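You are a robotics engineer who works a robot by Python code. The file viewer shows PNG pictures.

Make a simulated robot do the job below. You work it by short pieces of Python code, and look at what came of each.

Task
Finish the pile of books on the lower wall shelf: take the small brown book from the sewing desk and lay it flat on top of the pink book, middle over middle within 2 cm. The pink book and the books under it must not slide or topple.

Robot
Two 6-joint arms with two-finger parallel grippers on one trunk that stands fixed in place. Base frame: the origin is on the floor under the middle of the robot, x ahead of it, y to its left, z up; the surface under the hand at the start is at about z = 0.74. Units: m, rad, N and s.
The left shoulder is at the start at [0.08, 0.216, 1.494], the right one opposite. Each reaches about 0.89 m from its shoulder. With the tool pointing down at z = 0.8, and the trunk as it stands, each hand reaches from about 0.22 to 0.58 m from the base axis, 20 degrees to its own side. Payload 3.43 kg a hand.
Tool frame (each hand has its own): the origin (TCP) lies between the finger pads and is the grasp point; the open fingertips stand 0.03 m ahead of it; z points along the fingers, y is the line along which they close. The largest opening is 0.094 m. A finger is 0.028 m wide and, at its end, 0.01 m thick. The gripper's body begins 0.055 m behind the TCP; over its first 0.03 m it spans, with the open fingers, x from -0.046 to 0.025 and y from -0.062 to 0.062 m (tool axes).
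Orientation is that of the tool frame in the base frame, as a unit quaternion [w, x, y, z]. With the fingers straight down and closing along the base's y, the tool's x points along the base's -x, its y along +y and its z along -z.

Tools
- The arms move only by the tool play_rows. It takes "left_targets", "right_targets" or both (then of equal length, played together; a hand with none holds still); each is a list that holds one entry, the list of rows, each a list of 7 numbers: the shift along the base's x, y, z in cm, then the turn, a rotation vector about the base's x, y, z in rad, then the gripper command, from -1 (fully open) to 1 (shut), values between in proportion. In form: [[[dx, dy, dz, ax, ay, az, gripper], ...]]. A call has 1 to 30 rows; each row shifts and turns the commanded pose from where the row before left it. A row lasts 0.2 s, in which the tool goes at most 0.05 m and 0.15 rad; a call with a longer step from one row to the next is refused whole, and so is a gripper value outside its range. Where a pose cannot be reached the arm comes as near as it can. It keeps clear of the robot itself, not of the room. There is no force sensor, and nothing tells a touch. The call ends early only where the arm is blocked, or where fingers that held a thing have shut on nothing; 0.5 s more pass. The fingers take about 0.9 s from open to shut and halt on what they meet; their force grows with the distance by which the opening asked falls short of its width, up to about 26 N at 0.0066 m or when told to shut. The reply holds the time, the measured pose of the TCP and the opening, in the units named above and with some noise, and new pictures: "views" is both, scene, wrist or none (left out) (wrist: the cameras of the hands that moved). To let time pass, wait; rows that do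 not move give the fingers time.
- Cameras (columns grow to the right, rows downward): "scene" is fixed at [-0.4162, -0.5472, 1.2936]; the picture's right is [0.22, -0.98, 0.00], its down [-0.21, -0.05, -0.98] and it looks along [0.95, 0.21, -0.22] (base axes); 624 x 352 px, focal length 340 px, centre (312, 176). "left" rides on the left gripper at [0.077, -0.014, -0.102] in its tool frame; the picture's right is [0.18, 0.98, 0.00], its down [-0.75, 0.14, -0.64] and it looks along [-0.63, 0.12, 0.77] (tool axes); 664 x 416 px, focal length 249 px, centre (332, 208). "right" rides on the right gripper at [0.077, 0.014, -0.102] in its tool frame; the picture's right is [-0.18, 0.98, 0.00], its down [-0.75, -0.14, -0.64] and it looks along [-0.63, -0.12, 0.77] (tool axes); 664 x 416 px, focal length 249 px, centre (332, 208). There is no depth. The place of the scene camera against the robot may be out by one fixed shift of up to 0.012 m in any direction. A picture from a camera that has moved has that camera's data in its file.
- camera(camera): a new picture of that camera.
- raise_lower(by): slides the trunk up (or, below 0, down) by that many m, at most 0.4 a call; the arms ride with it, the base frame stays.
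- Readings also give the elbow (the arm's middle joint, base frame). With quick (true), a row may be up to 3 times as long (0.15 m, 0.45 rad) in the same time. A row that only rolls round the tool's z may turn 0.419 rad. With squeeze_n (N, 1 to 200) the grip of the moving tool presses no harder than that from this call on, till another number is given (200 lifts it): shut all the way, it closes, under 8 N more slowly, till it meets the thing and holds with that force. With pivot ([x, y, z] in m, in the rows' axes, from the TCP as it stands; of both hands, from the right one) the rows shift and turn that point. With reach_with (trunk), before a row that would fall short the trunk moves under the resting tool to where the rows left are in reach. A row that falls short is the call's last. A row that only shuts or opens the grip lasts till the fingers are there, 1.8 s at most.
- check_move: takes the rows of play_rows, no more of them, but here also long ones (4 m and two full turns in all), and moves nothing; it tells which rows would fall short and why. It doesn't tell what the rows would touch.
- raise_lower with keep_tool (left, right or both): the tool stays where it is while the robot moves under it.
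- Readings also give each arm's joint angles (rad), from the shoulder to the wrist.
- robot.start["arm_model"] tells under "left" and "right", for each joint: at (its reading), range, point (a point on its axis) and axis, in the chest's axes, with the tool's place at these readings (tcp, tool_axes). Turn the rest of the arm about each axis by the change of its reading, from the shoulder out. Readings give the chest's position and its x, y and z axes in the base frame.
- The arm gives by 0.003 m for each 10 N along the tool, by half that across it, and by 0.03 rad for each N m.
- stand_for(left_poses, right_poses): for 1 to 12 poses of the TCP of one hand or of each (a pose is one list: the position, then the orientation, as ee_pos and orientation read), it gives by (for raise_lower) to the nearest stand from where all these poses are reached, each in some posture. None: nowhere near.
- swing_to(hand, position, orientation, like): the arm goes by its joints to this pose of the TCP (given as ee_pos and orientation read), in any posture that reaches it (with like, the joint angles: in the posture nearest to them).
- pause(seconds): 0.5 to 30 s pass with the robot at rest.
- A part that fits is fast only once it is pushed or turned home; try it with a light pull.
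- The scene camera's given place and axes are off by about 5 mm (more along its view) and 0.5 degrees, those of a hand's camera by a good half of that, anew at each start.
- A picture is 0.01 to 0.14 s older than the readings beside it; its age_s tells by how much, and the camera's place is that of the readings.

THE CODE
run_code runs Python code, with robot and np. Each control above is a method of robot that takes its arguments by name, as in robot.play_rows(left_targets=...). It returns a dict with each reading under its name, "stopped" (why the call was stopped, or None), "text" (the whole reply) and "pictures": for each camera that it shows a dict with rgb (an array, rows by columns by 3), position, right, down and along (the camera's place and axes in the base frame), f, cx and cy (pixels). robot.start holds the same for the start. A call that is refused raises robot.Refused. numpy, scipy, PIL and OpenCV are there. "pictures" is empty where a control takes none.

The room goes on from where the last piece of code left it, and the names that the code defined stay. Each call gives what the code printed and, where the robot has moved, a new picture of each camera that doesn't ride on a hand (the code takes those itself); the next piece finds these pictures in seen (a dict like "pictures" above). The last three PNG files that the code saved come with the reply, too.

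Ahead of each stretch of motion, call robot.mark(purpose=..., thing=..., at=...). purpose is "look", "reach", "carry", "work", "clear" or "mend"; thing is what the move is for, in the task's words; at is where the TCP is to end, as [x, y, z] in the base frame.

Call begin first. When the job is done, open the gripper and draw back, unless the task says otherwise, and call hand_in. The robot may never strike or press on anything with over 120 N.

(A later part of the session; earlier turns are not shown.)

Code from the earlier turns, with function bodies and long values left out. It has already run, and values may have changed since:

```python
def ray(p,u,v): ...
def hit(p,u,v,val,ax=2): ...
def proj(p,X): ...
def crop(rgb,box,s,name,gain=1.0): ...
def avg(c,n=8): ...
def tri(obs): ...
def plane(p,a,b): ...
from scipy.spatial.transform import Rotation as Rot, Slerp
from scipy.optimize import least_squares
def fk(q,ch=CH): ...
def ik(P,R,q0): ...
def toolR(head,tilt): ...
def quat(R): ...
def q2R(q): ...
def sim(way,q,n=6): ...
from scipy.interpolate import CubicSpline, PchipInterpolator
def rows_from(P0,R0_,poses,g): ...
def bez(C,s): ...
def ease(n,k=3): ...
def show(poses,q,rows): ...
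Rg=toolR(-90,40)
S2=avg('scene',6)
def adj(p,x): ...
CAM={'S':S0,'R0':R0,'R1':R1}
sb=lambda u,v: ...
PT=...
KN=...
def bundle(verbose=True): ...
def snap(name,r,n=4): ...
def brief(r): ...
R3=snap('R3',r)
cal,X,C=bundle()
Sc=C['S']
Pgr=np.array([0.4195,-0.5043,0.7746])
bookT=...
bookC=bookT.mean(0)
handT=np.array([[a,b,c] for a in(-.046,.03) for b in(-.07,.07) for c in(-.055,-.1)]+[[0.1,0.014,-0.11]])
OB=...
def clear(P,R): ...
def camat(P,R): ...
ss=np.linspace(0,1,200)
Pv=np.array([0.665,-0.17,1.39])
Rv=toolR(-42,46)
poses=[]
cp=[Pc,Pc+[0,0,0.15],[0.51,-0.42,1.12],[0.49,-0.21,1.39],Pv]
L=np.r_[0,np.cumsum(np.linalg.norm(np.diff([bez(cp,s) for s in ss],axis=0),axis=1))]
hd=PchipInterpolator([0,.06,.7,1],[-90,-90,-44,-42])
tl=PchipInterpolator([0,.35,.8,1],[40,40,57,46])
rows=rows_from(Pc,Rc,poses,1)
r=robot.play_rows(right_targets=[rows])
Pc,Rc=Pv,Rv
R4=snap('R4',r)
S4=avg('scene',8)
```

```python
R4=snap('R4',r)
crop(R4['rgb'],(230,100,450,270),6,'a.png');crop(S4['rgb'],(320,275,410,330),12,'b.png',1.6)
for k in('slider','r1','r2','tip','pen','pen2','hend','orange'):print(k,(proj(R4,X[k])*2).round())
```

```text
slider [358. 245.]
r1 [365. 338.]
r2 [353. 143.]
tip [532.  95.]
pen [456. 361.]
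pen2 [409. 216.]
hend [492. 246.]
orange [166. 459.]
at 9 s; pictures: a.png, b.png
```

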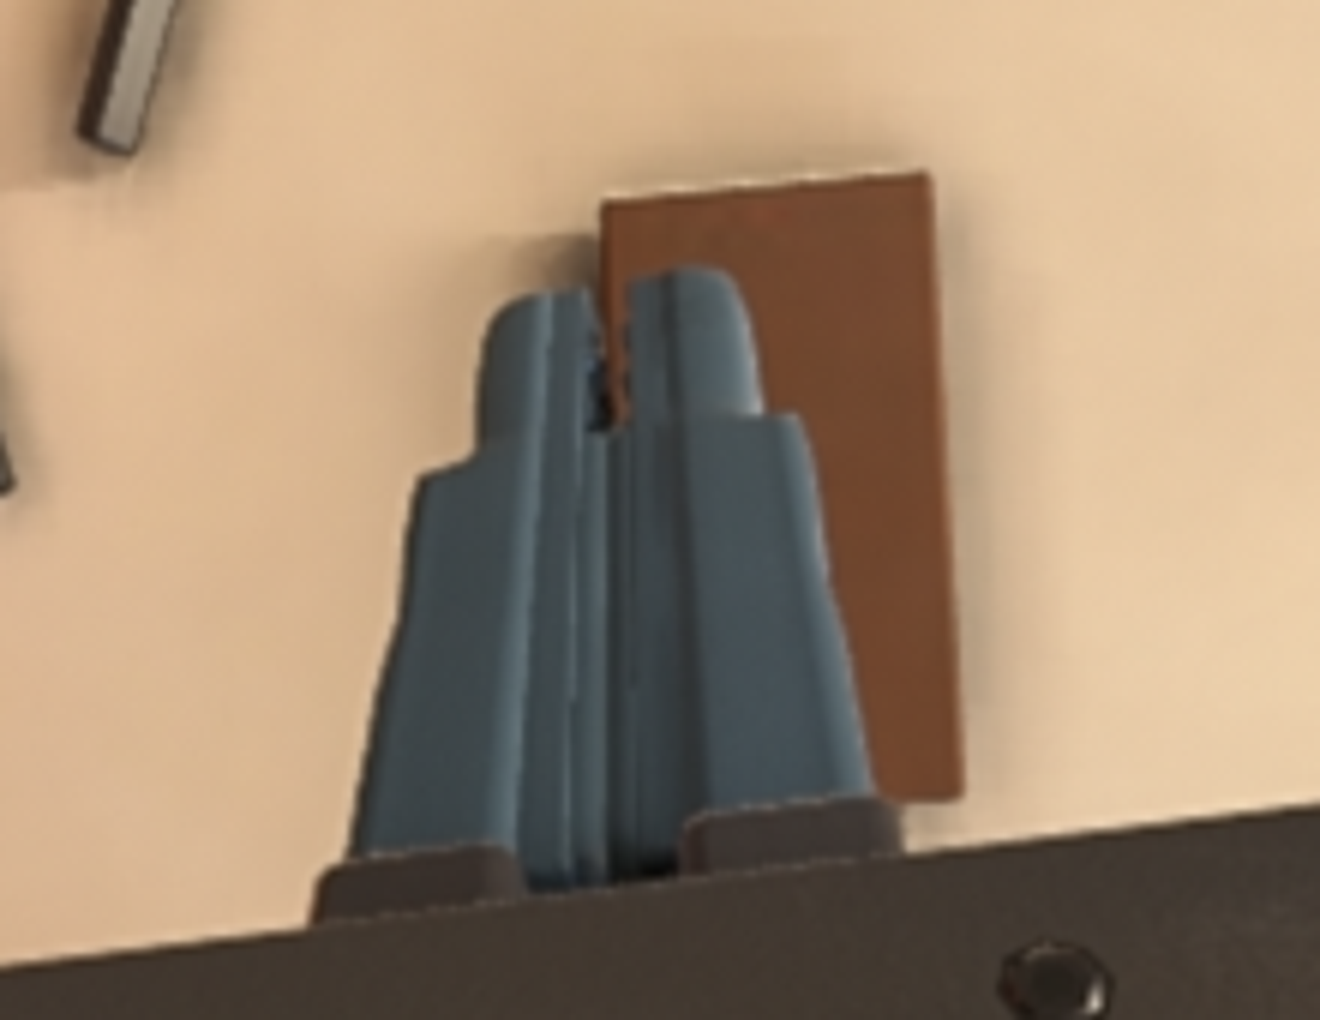

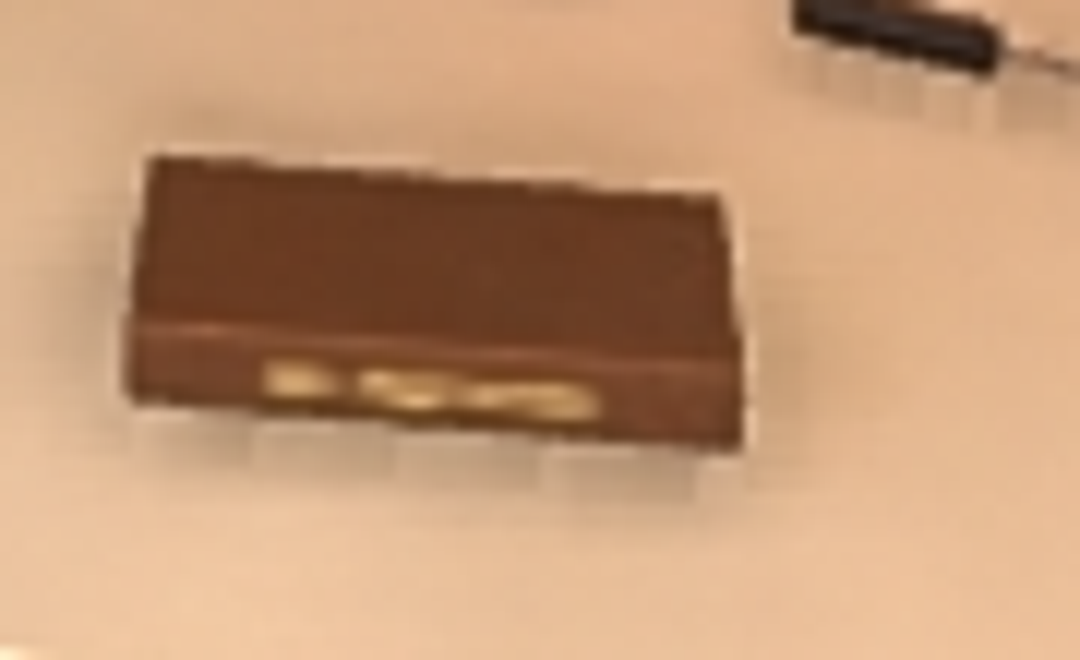

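```python
h4=lambda u,v:(230+u/6,100+v/6);s4=lambda u,v:(320+u/12,275+v/12)
PT['nfr']=[('R4',*h4(601,202)),('S',*s4(720,195))];PT['ntr']=[('R4',*h4(931,171)),('S',*s4(742,362))];PT['ntl']=[('R4',*h4(965,800)),('S',*s4(131,319))]
for k,uv in dict(slider=(361,248),r1=(368.5,341),r2=(356,146),tip=(534.5,99),pen=(458.5,363),hend=(495,248),orange=(167,462)).items(): PT[k].append(('R4',uv[0]/2,uv[1]/2))
def bundle(verbose=True):
    names=list(PT);hv=[c for c in CAM if c!='S'];o=12+6*len(hv)
    X0=np.concatenate([tri([(CAM[c],u,v) for c,u,v in PT[n]])[0] for n in names])
    def cams(x,own=1): return {c:adj(p,x[:6] if c=='S' else x[6:12]+own*x[12+6*hv.index(c):18+6*hv.index(c)]) for c,p in CAM.items()}
    sg=np.array([.008,.008,.01,.009,.009,.009,.003,.003,.003,.005,.005,.005]+[.0007,.0007,.0007,.002,.002,.002]*len(hv))
    def f(x):
        C=cams(x);C0=cams(x,0);res=list(x[:o]/sg)
        for i,n in enumerate(names):
            for c,u,v in PT[n]: res+=list((proj(C[c],x[o+3*i:o+3+3*i])-[u,v])/0.5)
        for c,X,u,v,s in KN: res+=list((proj(C0[c],X)-[u,v])/s)
        return np.array(res)
    s=least_squares(f,np.r_[np.zeros(o),X0],loss='soft_l1',x_scale=0.01,max_nfev=30)
    X={n:s.x[o+3*i:o+3+3*i] for i,n in enumerate(names)};C=cams(s.x)
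    if verbose:
        print(s.x[:6],s.x[6:12],np.sqrt(np.mean(s.fun**2)))
        for n in names: print(n,X[n],[tuple((proj(C[c],X[n])-[u,v]).round(1).tolist()) for c,u,v in PT[n]])
    return s.x[:12],X,C
cal,X,C=bundle();Sc=C['S']
print(hit(Sc,*s4(130,400),X['ntl'][0],0),hit(Sc,*s4(742,450),X['ntr'][0],0))
d=X['ntr']-X['ntl'];print('centre',(X['nfr']+X['ntl'])/2,'heading',np.degrees(np.arctan2(d[1],d[0])),np.linalg.norm(d),np.linalg.norm(X['nfr']-X['ntr']))
G=(S4['rgb']+S2['rgb']).mean(2)/2
for u0,u1 in((238,246),(270,278),(279,286),(288,293),(296,300)): print(u0,G[116:133,u0:u1].mean(1).round())
```

```text
[-0.0065 -0.0015 -0.015  -0.0015  0.0099 -0.0004] [-0.0029  0.0005  0.0013  0.0004  0.0009 -0.0021] 0.3807676077042148
slider [ 0.7133 -0.5759  0.74  ] [(-0.1, -0.0), (0.3, -0.0), (0.2, 0.0), (0.1, -0.1)]
r1 [ 0.7089 -0.5053  0.737 ] [(0.1, -0.0), (0.1, -0.2), (-0.0, -0.1), (-0.3, -0.1)]
r2 [ 0.7213 -0.655   0.737 ] [(-0.0, -0.1), (0.0, 0.1), (-0.0, 0.0), (0.1, 0.2)]
tip [ 0.5759 -0.6795  0.7447] [(-0.1, -0.1), (0.4, -0.2), (0.3, 0.2), (-0.0, -0.0)]
pen [ 0.6317 -0.4889  0.7419] [(0.0, 0.6), (-0.3, 0.0), (0.7, -0.1), (0.0, -0.0), (0.0, -0.1)]
pen2 [ 0.6716 -0.5966  0.7407] [(0.1, 0.0), (-0.2, 0.1), (-0.4, -0.0)]
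hend [ 0.6045 -0.5728  0.7436] [(0.3, -0.1), (-0.3, 0.1), (-0.1, 0.1), (-0.1, 0.1), (-0.2, 0.2)]
orange [ 0.8872 -0.4048  0.7351] [(0.0, -0.1), (0.1, 0.0), (0.0, -0.0)]
boxtop [ 0.7678 -0.1708  1.0252] [(-0.1, -0.1), (-0.0, -0.0)]
rail [ 0.9046 -0.014   1.0082] [(0.1, 0.2), (0.0, 0.0)]
red [ 0.7007 -0.3064  1.2138] [(0.1, 0.2), (0.0, 0.0)]
fr [ 0.4549 -0.5816  0.7587] [(0.1, -0.0), (0.0, 0.1), (-0.0, -0.0)]
tr [ 0.3823 -0.5816  0.7592] [(-0.0, 0.1), (-0.2, 0.2), (0.1, -0.1)]
tl [ 0.3815 -0.4442  0.7593] [(-0.2, -0.0), (-0.0, -0.1)]
fl [ 0.4552 -0.444   0.7579] [(-0.1, -0.0), (-0.0, -0.0)]
nfr [ 0.4795 -0.5537  0.7588] [(-0.0, -0.0), (-0.1, 0.0)]
ntr [ 0.407  -0.5592  0.7609] [(-0.0, -0.1), (-0.2, 0.0)]
ntl [ 0.396  -0.4225  0.7602] [(-0.0, -0.1), (-0.2, -0.0)]
[ 0.396  -0.4229  0.7395] [ 0.407  -0.5606  0.739 ]
centre [ 0.4378 -0.4881  0.7595] heading -85.37760686779596 0.13716375849016196 0.07272048945896827
238 [ 45.  44.  48.  86.  82.  77.  74.  57.  86.  92. 119. 118. 118. 119.
 106.  87.  89.]
270 [ 64.  64.  63.  94. 107. 103.  99.  95.  97. 104. 137. 143. 141. 143.
 146. 102.  88.]
279 [ 65.  65.  62.  71. 112. 107. 103. 102.  87.  92. 131. 146. 144. 144.
 148. 117.  86.]
288 [ 74.  77.  50.  66.  74.  69.  67.  74. 100. 100. 118. 147. 145. 144.
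 148. 133.  73.]
296 [ 98.  96.  91.  90.  88.  88. 110. 108. 108. 108. 114. 147. 145. 144.
 148. 151.  58.]
at 9 s; pictures: none, as the robot has not moved
```

```python
Pc=np.array(r['right_ee_pos']);Rc=q2R(r['right_orientation'])
Rg=toolR(-85.4,33);e=np.array([np.cos(np.radians(-85.4)),np.sin(np.radians(-85.4)),0])
Pg=np.array([0.4375,-0.4881,0.7718])-0.006*e
sl=Slerp([0,1],Rot.from_matrix([Rc,Rg]))
w=np.array([1,2,2.6,2.6,2.6,2.4,2.2,1.8,1.4,1.0,0.5])
poses=[(bez([Pc,Pg+[0,0.008,0.13],Pg+[0,0,0.065],Pg],s),sl(min(1,s/0.75)).as_matrix()) for s in np.cumsum(w)/w.sum()]
rows=rows_from(Pc,Rc,poses,-1)
t=robot.check_move(right_targets=[rows])['text'];print(t)
print(robot.stand_for(right_poses=[[0.84,-0.09,1.306,*quat(toolR(-8,33))]])['text'])
if 'every row' in t:
    robot.mark(purpose='mend',thing='small brown book',at=Pg.tolist())
    r=robot.play_rows(right_targets=[rows]);brief(r);Pc,Rc=Pg,Rg;print(Pg)
    R5=snap('R5',r);S5=avg('scene',4)
    crop(R5['rgb'],(0,0,664,416),2,'a.png');crop(S5['rgb'],(310,250,410,330),10,'b.png',1.6)
    for k in ('nfr','ntr'): print(k,proj(R5,X[k])*2)
```

```text
every row is in reach
by: None
{'stopped': None, 'clock': 11.5, 'right_ee_pos': [0.437, -0.4822, 0.7735], 'right_orientation': [0.194, 0.705, -0.649, 0.211], 'right_gripper_width': 0.0939, 'right_joint angles': [0.417, 0.3, 0.0, 0.653, -0.737, -0.798, -1.583], 'right_elbow': [0.2099, -0.2743, 1.1588], "right joints allow a turn about the tool's z of": [4.538, -1.396], 'chest position': [0.0002, 0.0001, 1.4926]}
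[ 0.437  -0.4821  0.7718]
nfr [495.9616 142.6677]
ntr [762.5457  82.4736]
at 12 s; pictures: scene, a.png, b.png
```

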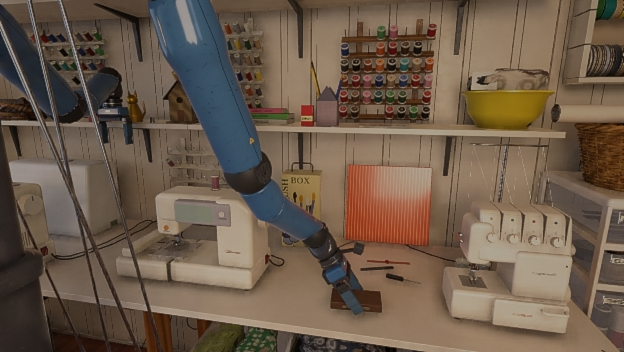

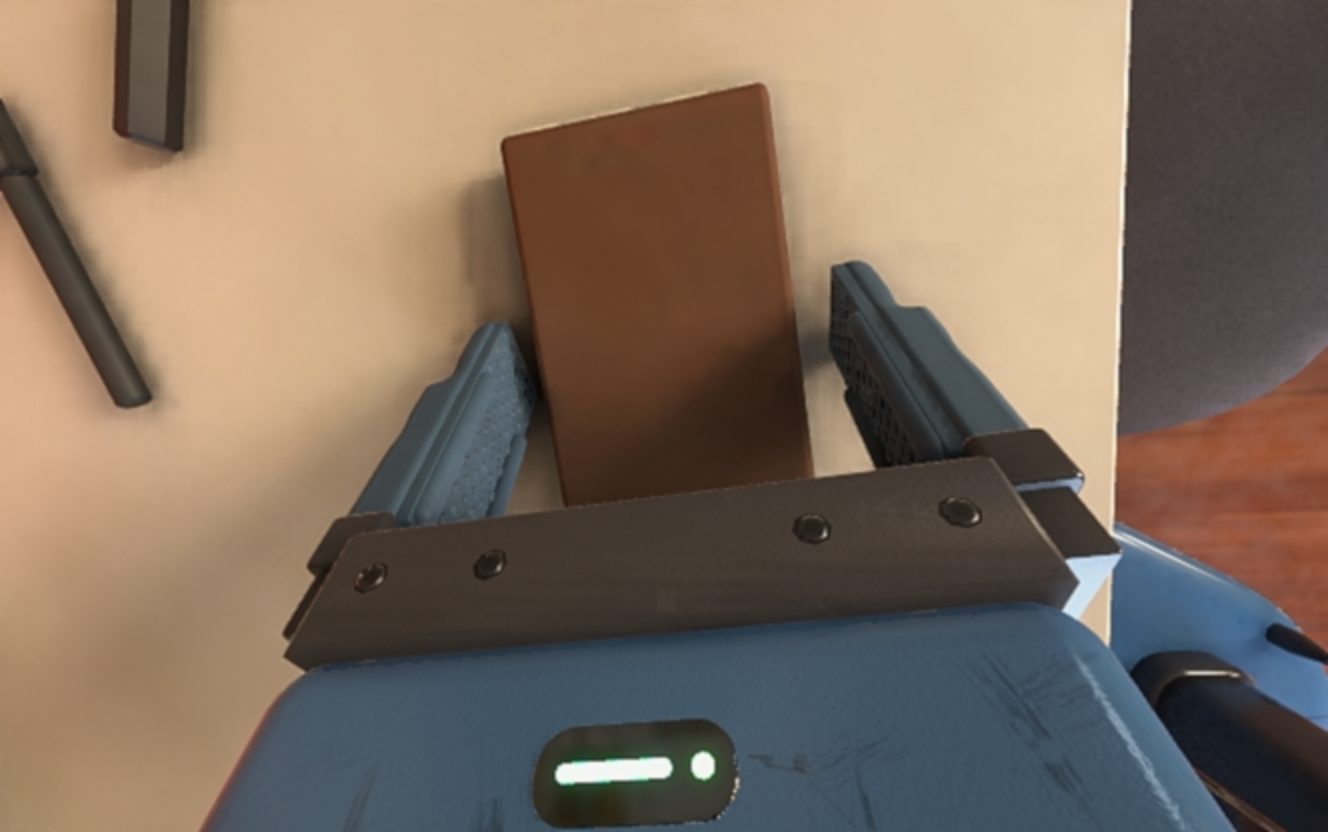

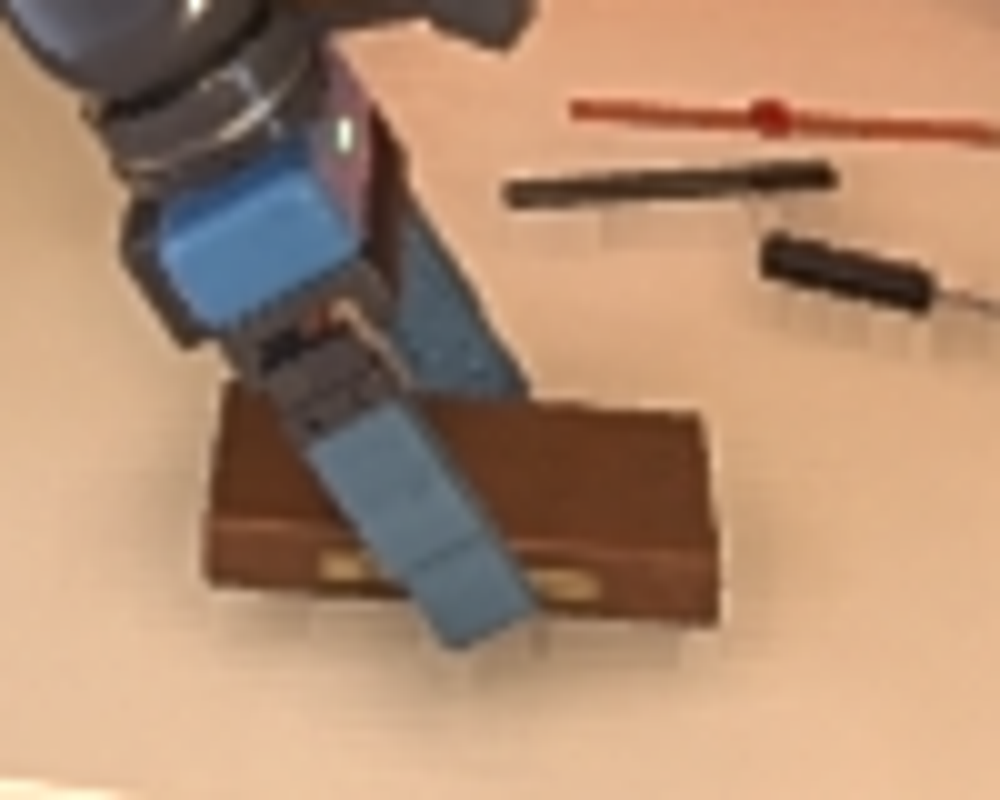

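```python
def reach_test(x,y,h,t):
    ps=[(np.array([0.46,-0.44,1.0]),toolR(-75,40)),(np.array([0.52,-0.29,1.26]),toolR(-44,57)),(np.array([0.67,-0.17,1.38]),toolR(-40,50)),(np.array([x,y,1.33]),toolR(h,t)),(np.array([x,y,1.305]),toolR(h,t))]
    tx=robot.check_move(right_targets=[rows_from(Pc,Rc,ps,1)])['text']
    q,e_=ik(ps[-1][0],ps[-1][1],[-0.2,1.13,0,1.07,-0.19,-1.71,-2.84])
    print(x,y,h,t,q.round(2),round(e_,4),tx[:130])
for x,h,t in[(0.80,-15,33),(0.82,-15,33),(0.83,-10,33),(0.84,-8,33),(0.85,-8,33),(0.85,-8,40),(0.86,-8,40)]: reach_test(x,-0.08,h,t)
print(R5['position']-R5['R']@[0.077,0.014,-0.102],CAM['R5']['position']-R5['R']@[0.077,0.014,-0.102])
```

```text
0.8 -0.08 -15 33 [-0.26  1.08  0.    0.99 -0.28 -1.56 -2.69] 0.0 every row is in reach
0.82 -0.08 -15 33 [-0.25  1.16  0.    0.82 -0.27 -1.47 -2.67] 0.0 every row is in reach
0.83 -0.08 -10 33 [-0.24  1.19  0.    0.76 -0.22 -1.42 -2.76] 0.0 every row is in reach
0.84 -0.08 -8 33 [-0.23  1.24  0.    0.66 -0.2  -1.36 -2.79] 0.0 every row is in reach
0.85 -0.08 -8 33 [-0.23  1.31  0.    0.51 -0.2  -1.28 -2.77] 0.0 every row is in reach
0.85 -0.08 -8 40 [-0.24  1.17  0.    0.77 -0.25 -1.28 -2.77] 0.0 every row is in reach
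0.86 -0.08 -8 40 [-0.23  1.22  0.    0.65 -0.25 -1.22 -2.76] 0.0 every row is in reach
[ 0.4364 -0.4823  0.7713] [ 0.4334 -0.4827  0.7723]
at 12 s; pictures: scene
```

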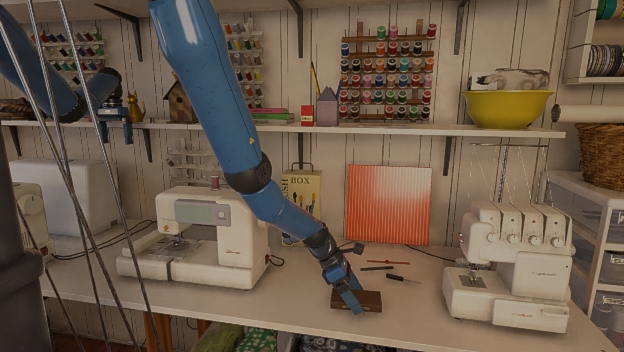

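```python
robot.mark(purpose='mend',thing='small brown book',at=(Pc+[0,0,0.03]).tolist())
r=robot.play_rows(right_targets=[[[0,0,0,0,0,0,1]]],squeeze_n=200);brief(r)
R6=snap('R6',r,3)
if 0.068<r['right_gripper_width']<0.078:
    r=robot.play_rows(right_targets=[[[0,0,z,0,0,0,1] for z in(0.5,1.0,1.0,0.5)]]);brief(r);Pc=Pc+[0,0,0.03]
    seq=[robot.camera(camera='right') for i in range(4)]
    R7=snap('R7',r,1)
    ims=[R6['rgb'],seq[0]['pictures']['right']['rgb'],R7['rgb']]
    a=np.concatenate([np.asarray(i,float)[20:270,220:440] for i in ims],1);crop(a,(0,0,660,250),3,'a.png')
    crop(avg('scene',1)['rgb'],(310,240,410,320),10,'b.png',1.6)
```

```text
{'stopped': None, 'clock': 12.8, 'right_ee_pos': [0.4369, -0.4821, 0.7736], 'right_orientation': [0.194, 0.704, -0.65, 0.211], 'right_gripper_width': 0.0745, 'right_joint angles': [0.417, 0.302, 0.0, 0.651, -0.737, -0.799, -1.583], 'right_elbow': [0.2103, -0.2736, 1.1584], "right joints allow a turn about the tool's z of": [4.538, -1.396], 'chest position': [-0.0001, 0.0002, 1.4926]}
{'stopped': None, 'clock': 14.1, 'right_ee_pos': [0.4362, -0.4822, 0.8014], 'right_orientation': [0.195, 0.705, -0.65, 0.209], 'right_gripper_width': 0.0745, 'right_joint angles': [0.421, 0.211, 0.0, 0.902, -0.648, -0.92, -1.721], 'right_elbow': [0.1822, -0.2626, 1.1487], "right joints allow a turn about the tool's z of": [4.712, -1.222], 'chest position': [0.0005, -0.0003, 1.4926]}
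at 14 s; pictures: scene, a.png, b.png
```

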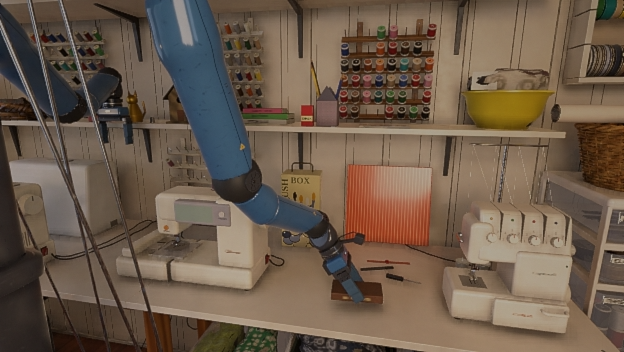

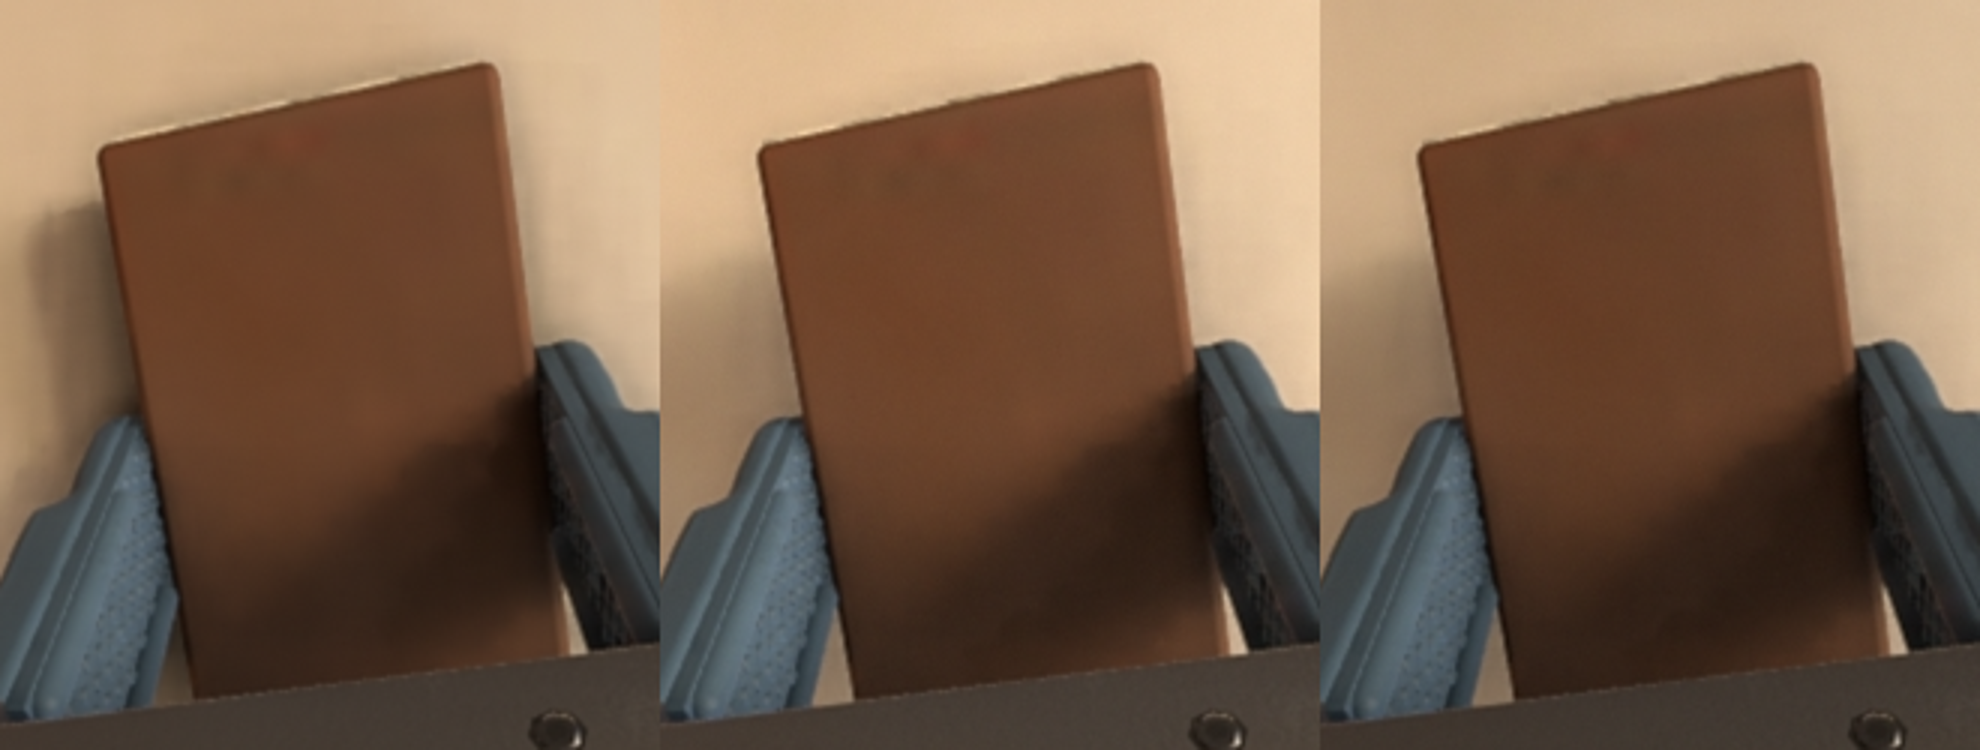

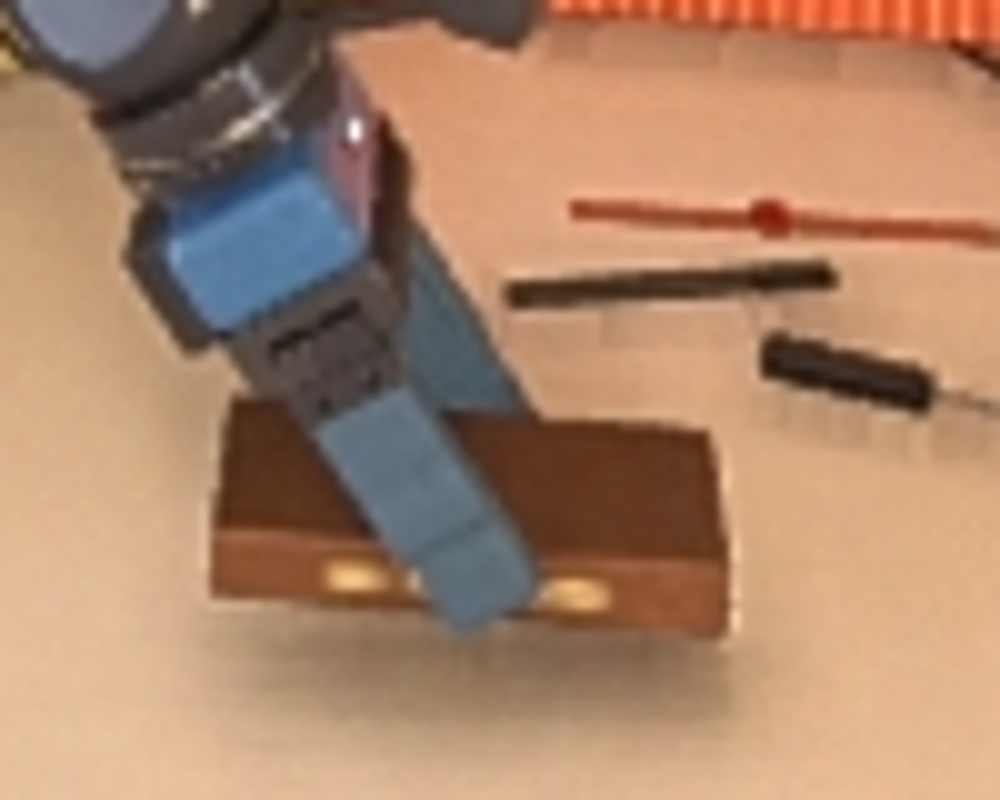

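```python
Pgr=np.array([0.4369,-0.4821,0.7735]);Rgr=q2R([0.194,0.7045,-0.6497,0.2107]);nrm=np.array([-e[1],e[0],0])
bookT=np.array([Rgr.T@(0.006*e+a*0.037*nrm+b*0.0686*e+[0,0,z]) for z in(-0.0135,-0.0332) for a,b in((1,1),(-1,1),(-1,-1),(1,-1))]);bookC=bookT.mean(0)
print([(proj(R7,R7['P']+R7['R']@b)-[220,20])*3 for b in bookT[:2]])
Pv=np.array([0.67,-0.17,1.385]);Rv=toolR(-40,45)
poses=[]
cp=[Pc,Pc+[0,0,0.13],[0.51,-0.42,1.12],[0.49,-0.21,1.385],Pv]
L=np.r_[0,np.cumsum(np.linalg.norm(np.diff([bez(cp,s) for s in ss],axis=0),axis=1))]
hd=PchipInterpolator([0,.03,.7,1],[-85.4,-85.4,-44,-40]);tl=PchipInterpolator([0,.2,.8,1],[33,33,56,45])
for f_ in ease(28,5):
    poses.append((bez(cp,np.interp(f_*L[-1],L,ss)),toolR(hd(f_),tl(f_))))
rows=rows_from(Pc,Rc,poses,1)
cl=[clear(*p) for p in poses];mc={k:min(c[k] for c in cl) for k in OB};print(mc)
t=robot.check_move(right_targets=[rows])['text'];print(t)
if 'every row' in t and min(mc.values())>0.03:
    robot.mark(purpose='carry',thing='small brown book',at=[0.81,-0.09,1.304])
    r=robot.play_rows(right_targets=[rows]);brief(r);Pc,Rc=Pv,Rv
    R8=snap('R8',r);S8=avg('scene',6)
    crop(R8['rgb'],(0,0,664,416),2,'a.png');crop(S8['rgb'],(170,10,350,140),6,'b.png',1.6)
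```

```text
[array([ 95.1763, 157.1009]), array([503.5697,  69.2707])]
{'shelf': 0.083, 'cup': 0.059, 'red': 0.06, 'sew': 0.138, 'pile': 0.092, 'pencil': 0.037}
every row is in reach
{'stopped': None, 'clock': 20.3, 'right_ee_pos': [0.6717, -0.1681, 1.3847], 'right_orientation': [0.131, 0.868, -0.316, 0.361], 'right_gripper_width': 0.0745, 'right_joint angles': [-0.283, 0.848, 0.0, 1.726, -0.689, -1.963, -2.635], 'right_elbow': [0.3644, -0.1338, 1.2829], "right joints allow a turn about the tool's z of": [5.585, -0.349], 'chest position': [0.0004, 0.0001, 1.4926]}
at 20 s; pictures: scene, a.png, b.png
```

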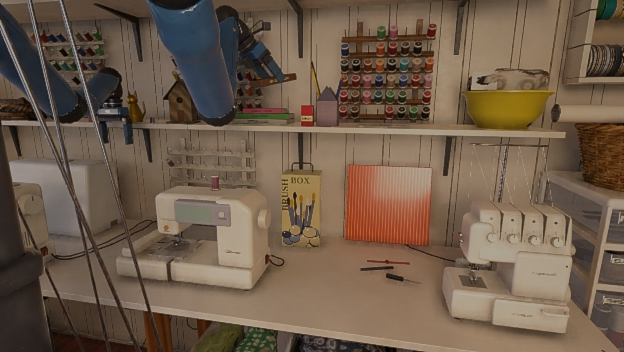

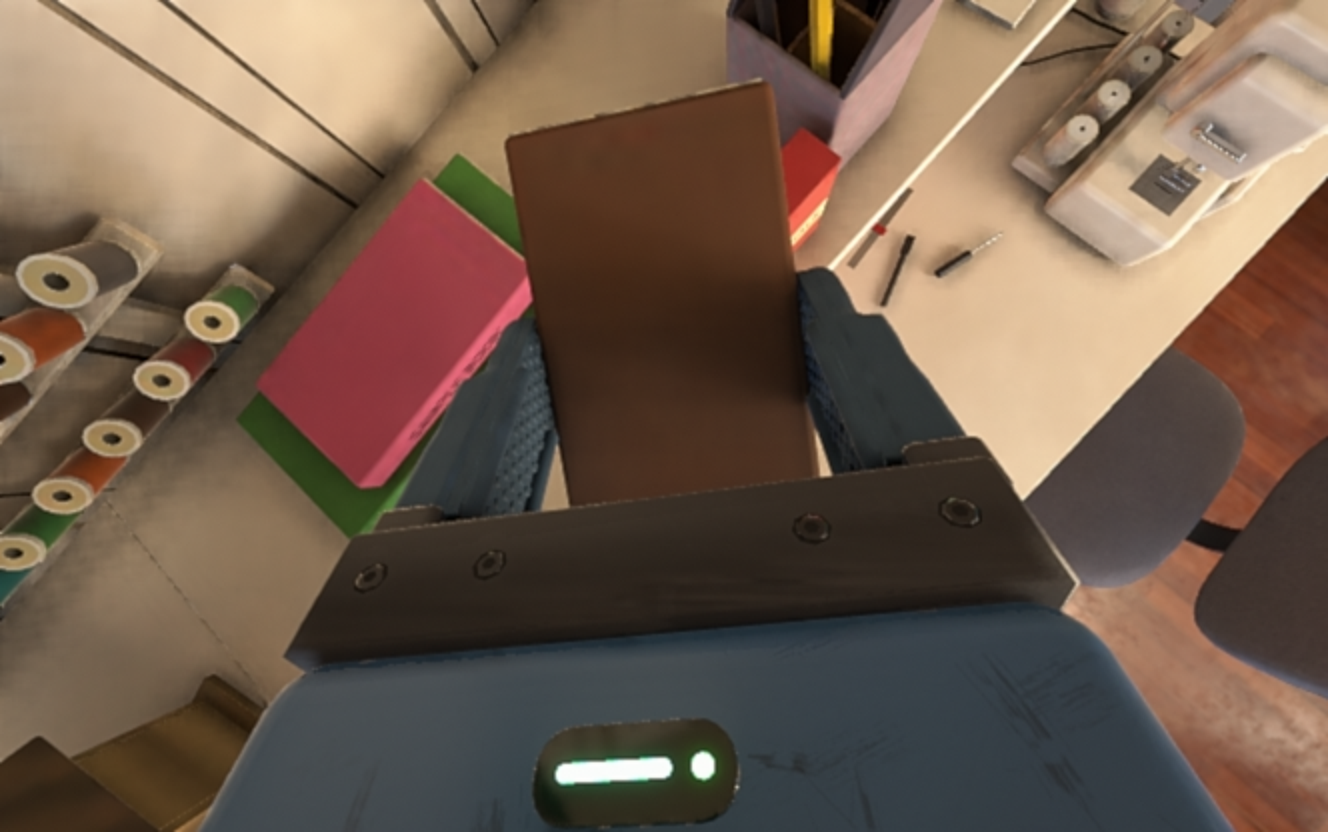

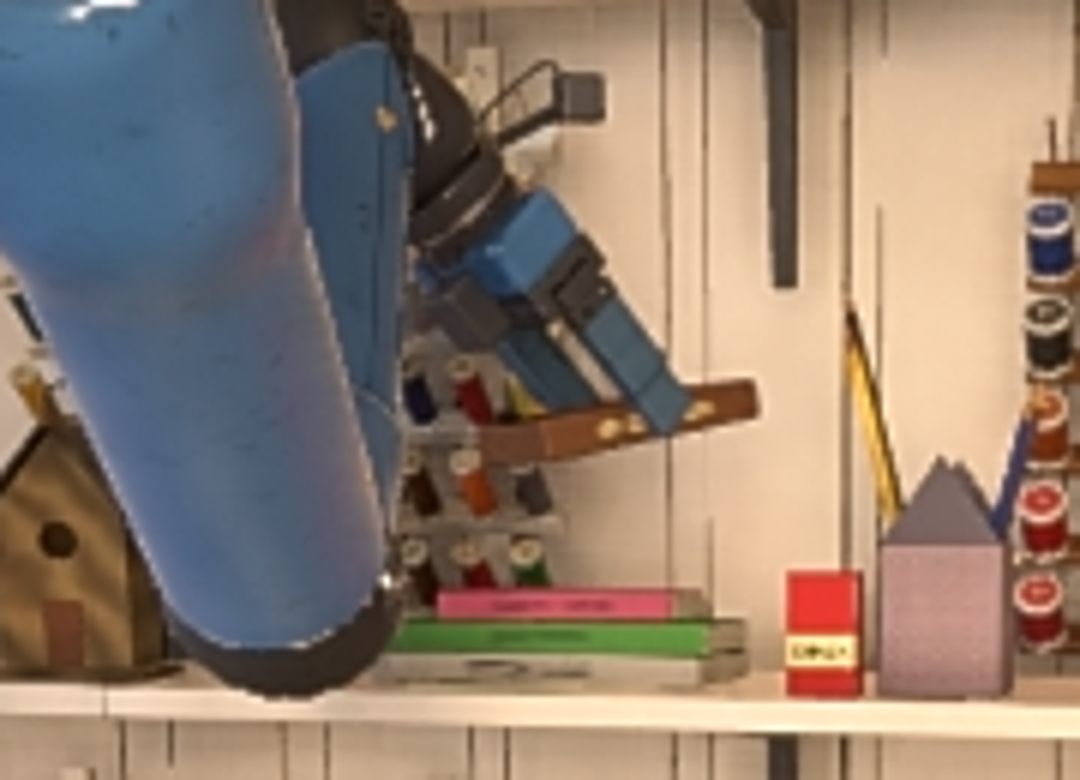

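```python
crop(R8['rgb'],(100,60,300,280),6,'a.png')
a=np.concatenate([np.asarray(i,float)[20:270,220:440] for i in (R7['rgb'],R8['rgb'])],1);crop(a,(0,0,440,250),4,'b.png')
pk=dict(nl=(359,487),nr=(527,263),fr=(423,178),fl=(256,387))
for k,(u,v) in pk.items():print(k,hit(R8,u/2,v/2,1.269))
s14=lambda u,v:(222+u/14,98+v/14)
print(tri([(R8,359/2,487/2),(Sc,*s14(293,146))]),tri([(R8,423/2,178/2),(Sc,*s14(918,144))]),tri([(R8,527/2,263/2),(Sc,*s14(842,148))]))
print('green',tri([(R8,458/2,153/2),(Sc,*s14(1015,213))]),tri([(R8,350/2,538/2),(Sc,*s14(165,218))]))
print('spool',tri([(R8,212/2,321/2),(Sc,*s14(497,54))]),tri([(R8,162/2,380/2),(Sc,*s14(365,54))]))
print('rail',hit(R8,275/2,289/2,1.255),hit(R8,236/2,263/2,1.265),'wall',hit(R8,384/2,177/2,1.213),hit(R8,499/2,46/2,1.213),'edge',hit(R8,900/2,190/2,1.213))
```

```text
nl [ 0.7809 -0.0238  1.269 ]
nr [ 0.7939 -0.1707  1.269 ]
fr [ 0.8732 -0.1671  1.269 ]
fl [ 0.8659 -0.0195  1.269 ]
(array([ 0.781 , -0.0233,  1.2687]), [array([-0.2,  0.3]), array([0.1, 0.1])]) (array([ 0.8746, -0.1681,  1.2681]), [array([ 0.3, -1. ]), array([-0.3,  0.1])]) (array([ 0.7941, -0.1711,  1.269 ]), [array([ 0.1, -0.4]), array([-0.1,  0.1])])
green (array([ 0.8859, -0.193 ,  1.2489]), [array([ 0.2, -1. ]), array([-0.3,  0.1])]) (array([0.775 , 0.0117, 1.2496]), [array([-0.2,  0.2]), array([0. , 0.1])])
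spool (array([ 0.8889, -0.0402,  1.2925]), [array([-0.,  0.]), array([-0.,  0.])]) (array([0.8885, 0.    , 1.2924]), [array([ 0. , -0.1]), array([-0.,  0.])])
rail [ 0.912  -0.0595  1.255 ] [ 0.9325 -0.0579  1.265 ] wall [ 0.9484 -0.1499  1.213 ] [ 0.9479 -0.2677  1.213 ] edge [ 0.6807 -0.3508  1.213 ]
at 20 s; pictures: a.png, b.png
```

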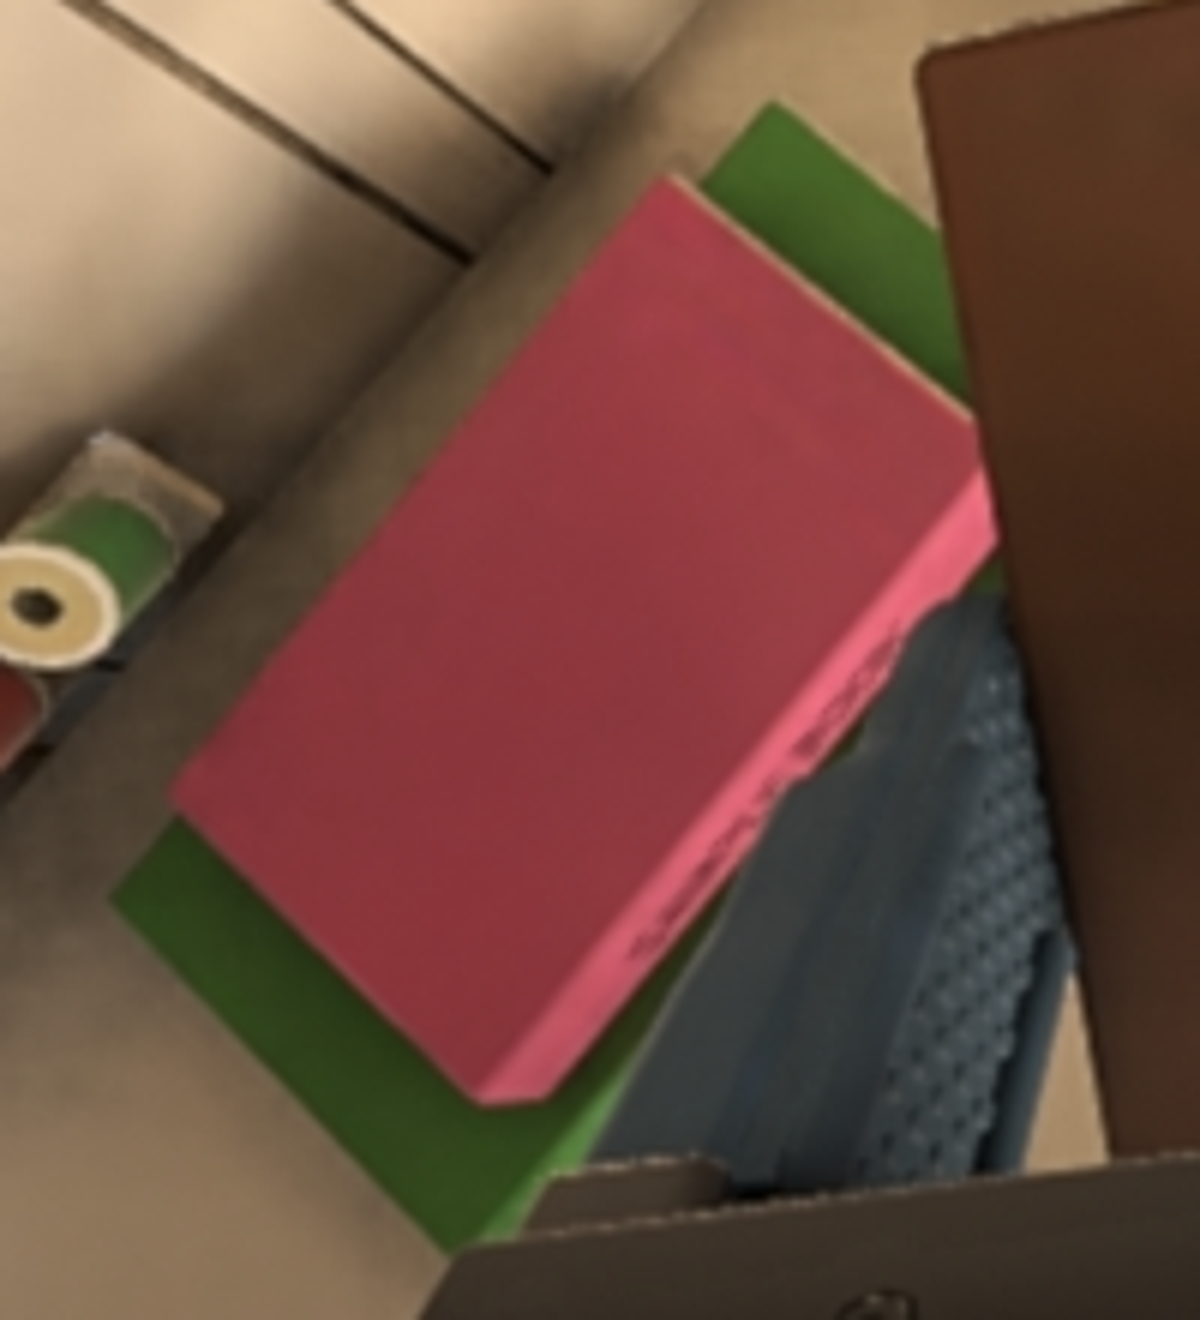

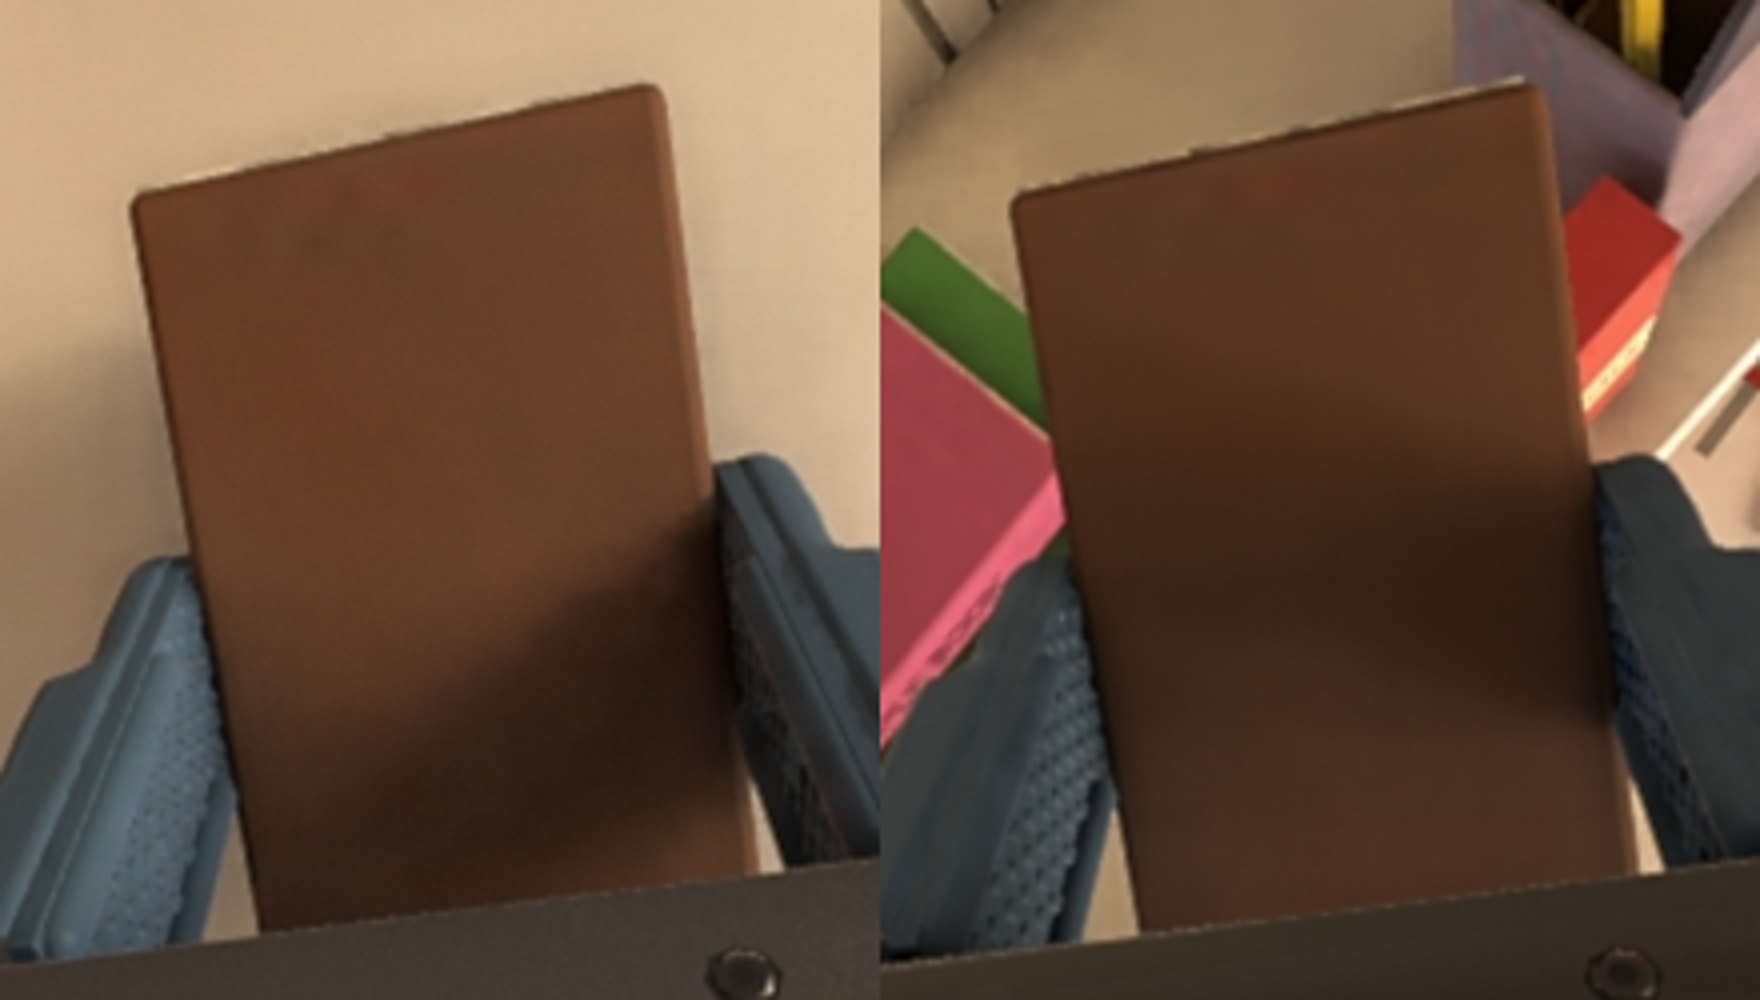

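```python
pinkC=np.array([0.8285,-0.0953,1.2688])
Rp=Rot.from_rotvec([0,0,np.radians(-20+85.4)]).as_matrix()@Rgr
Pp=pinkC+[-0.002,-0.003,0]-Rp@bookT[4:].mean(0);print(Pp,(bookT@Rp.T+Pp)[4:])
Pa=Pp+[0,0,0.02]
sl=Slerp([0,1],Rot.from_matrix([Rc,Rp]))
poses=[(bez([Pc,Pc+[0.07,0.04,0],Pa+[-0.02,-0.005,0.04],Pa],s),sl(s).as_matrix()) for s in ease(10,3)]
rows=rows_from(Pc,Rc,poses,1)
show(poses,np.array(r['right_joint angles']),rows)
t=robot.check_move(right_targets=[rows+[[0,0,-2.2,0,0,0,1]]])['text'];print(t)
if 'every row' in t:
    robot.mark(purpose='carry',thing='small brown book',at=Pp.tolist())
    r=robot.play_rows(right_targets=[rows]);brief(r);Pc,Rc=Pa,Rp
    R9=snap('R9',r);S9=avg('scene',8)
    crop(R9['rgb'],(0,0,664,416),2,'a.png');crop(S9['rgb'],(222,78,322,134),14,'b.png',1.7)
```

```text
[ 0.8209 -0.0962  1.302 ] [[ 0.9036 -0.087   1.2688]
 [ 0.8783 -0.1565  1.2688]
 [ 0.7494 -0.1096  1.2688]
 [ 0.7747 -0.0401  1.2688]]
[ 0.679 -0.165  1.385] [-0.28  0.87  0.    1.68 -0.67 -1.95 -2.63] 0.0 wr [ 0.57 -0.07  1.53] el [ 0.37 -0.13  1.29] 1.0 0.017
[ 0.696 -0.156  1.384] [-0.28  0.9   0.    1.61 -0.64 -1.92 -2.61] 0.0 wr [ 0.58 -0.07  1.53] el [ 0.38 -0.13  1.3 ] 2.0 0.034
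[ 0.72  -0.142  1.381] [-0.28  0.95  0.    1.49 -0.58 -1.87 -2.59] 0.0 wr [ 0.61 -0.06  1.53] el [ 0.38 -0.13  1.31] 2.8 0.051
[ 0.743 -0.13   1.376] [-0.28  1.    0.    1.37 -0.53 -1.82 -2.58] 0.0 wr [ 0.63 -0.06  1.53] el [ 0.39 -0.13  1.33] 2.6 0.051
[ 0.764 -0.12   1.368] [-0.27  1.05  0.    1.24 -0.48 -1.76 -2.57] 0.0 wr [ 0.65 -0.05  1.53] el [ 0.4  -0.13  1.34] 2.4 0.051
[ 0.783 -0.111  1.36 ] [-0.27  1.09  0.    1.13 -0.44 -1.7  -2.57] 0.0 wr [ 0.67 -0.05  1.52] el [ 0.41 -0.13  1.36] 2.2 0.051
[ 0.799 -0.104  1.349] [-0.26  1.13  0.    1.01 -0.39 -1.63 -2.57] 0.0 wr [ 0.69 -0.05  1.51] el [ 0.41 -0.13  1.37] 2.0 0.051
[ 0.812 -0.099  1.336] [-0.25  1.17  0.    0.9  -0.35 -1.57 -2.59] 0.0 wr [ 0.7  -0.05  1.5 ] el [ 0.42 -0.13  1.39] 1.9 0.051
[ 0.818 -0.097  1.327] [-0.25  1.19  0.    0.84 -0.32 -1.53 -2.6 ] 0.0 wr [ 0.71 -0.06  1.5 ] el [ 0.42 -0.13  1.39] 1.2 0.034
[ 0.821 -0.096  1.322] [-0.24  1.19  0.    0.81 -0.31 -1.51 -2.61] 0.0 wr [ 0.72 -0.06  1.49] el [ 0.42 -0.13  1.39] 0.6 0.017
every row is in reach
{'stopped': None, 'clock': 23.1, 'right_ee_pos': [0.8215, -0.0954, 1.3221], 'right_orientation': [0.048, 0.944, -0.168, 0.28], 'right_gripper_width': 0.0745, 'right_joint angles': [-0.244, 1.192, 0.0, 0.815, -0.311, -1.511, -2.606], 'right_elbow': [0.4211, -0.1293, 1.3926], "right joints allow a turn about the tool's z of": [5.585, -0.349], 'chest position': [0.0007, 0.0001, 1.4926]}
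at 23 s; pictures: scene, a.png, b.png
```

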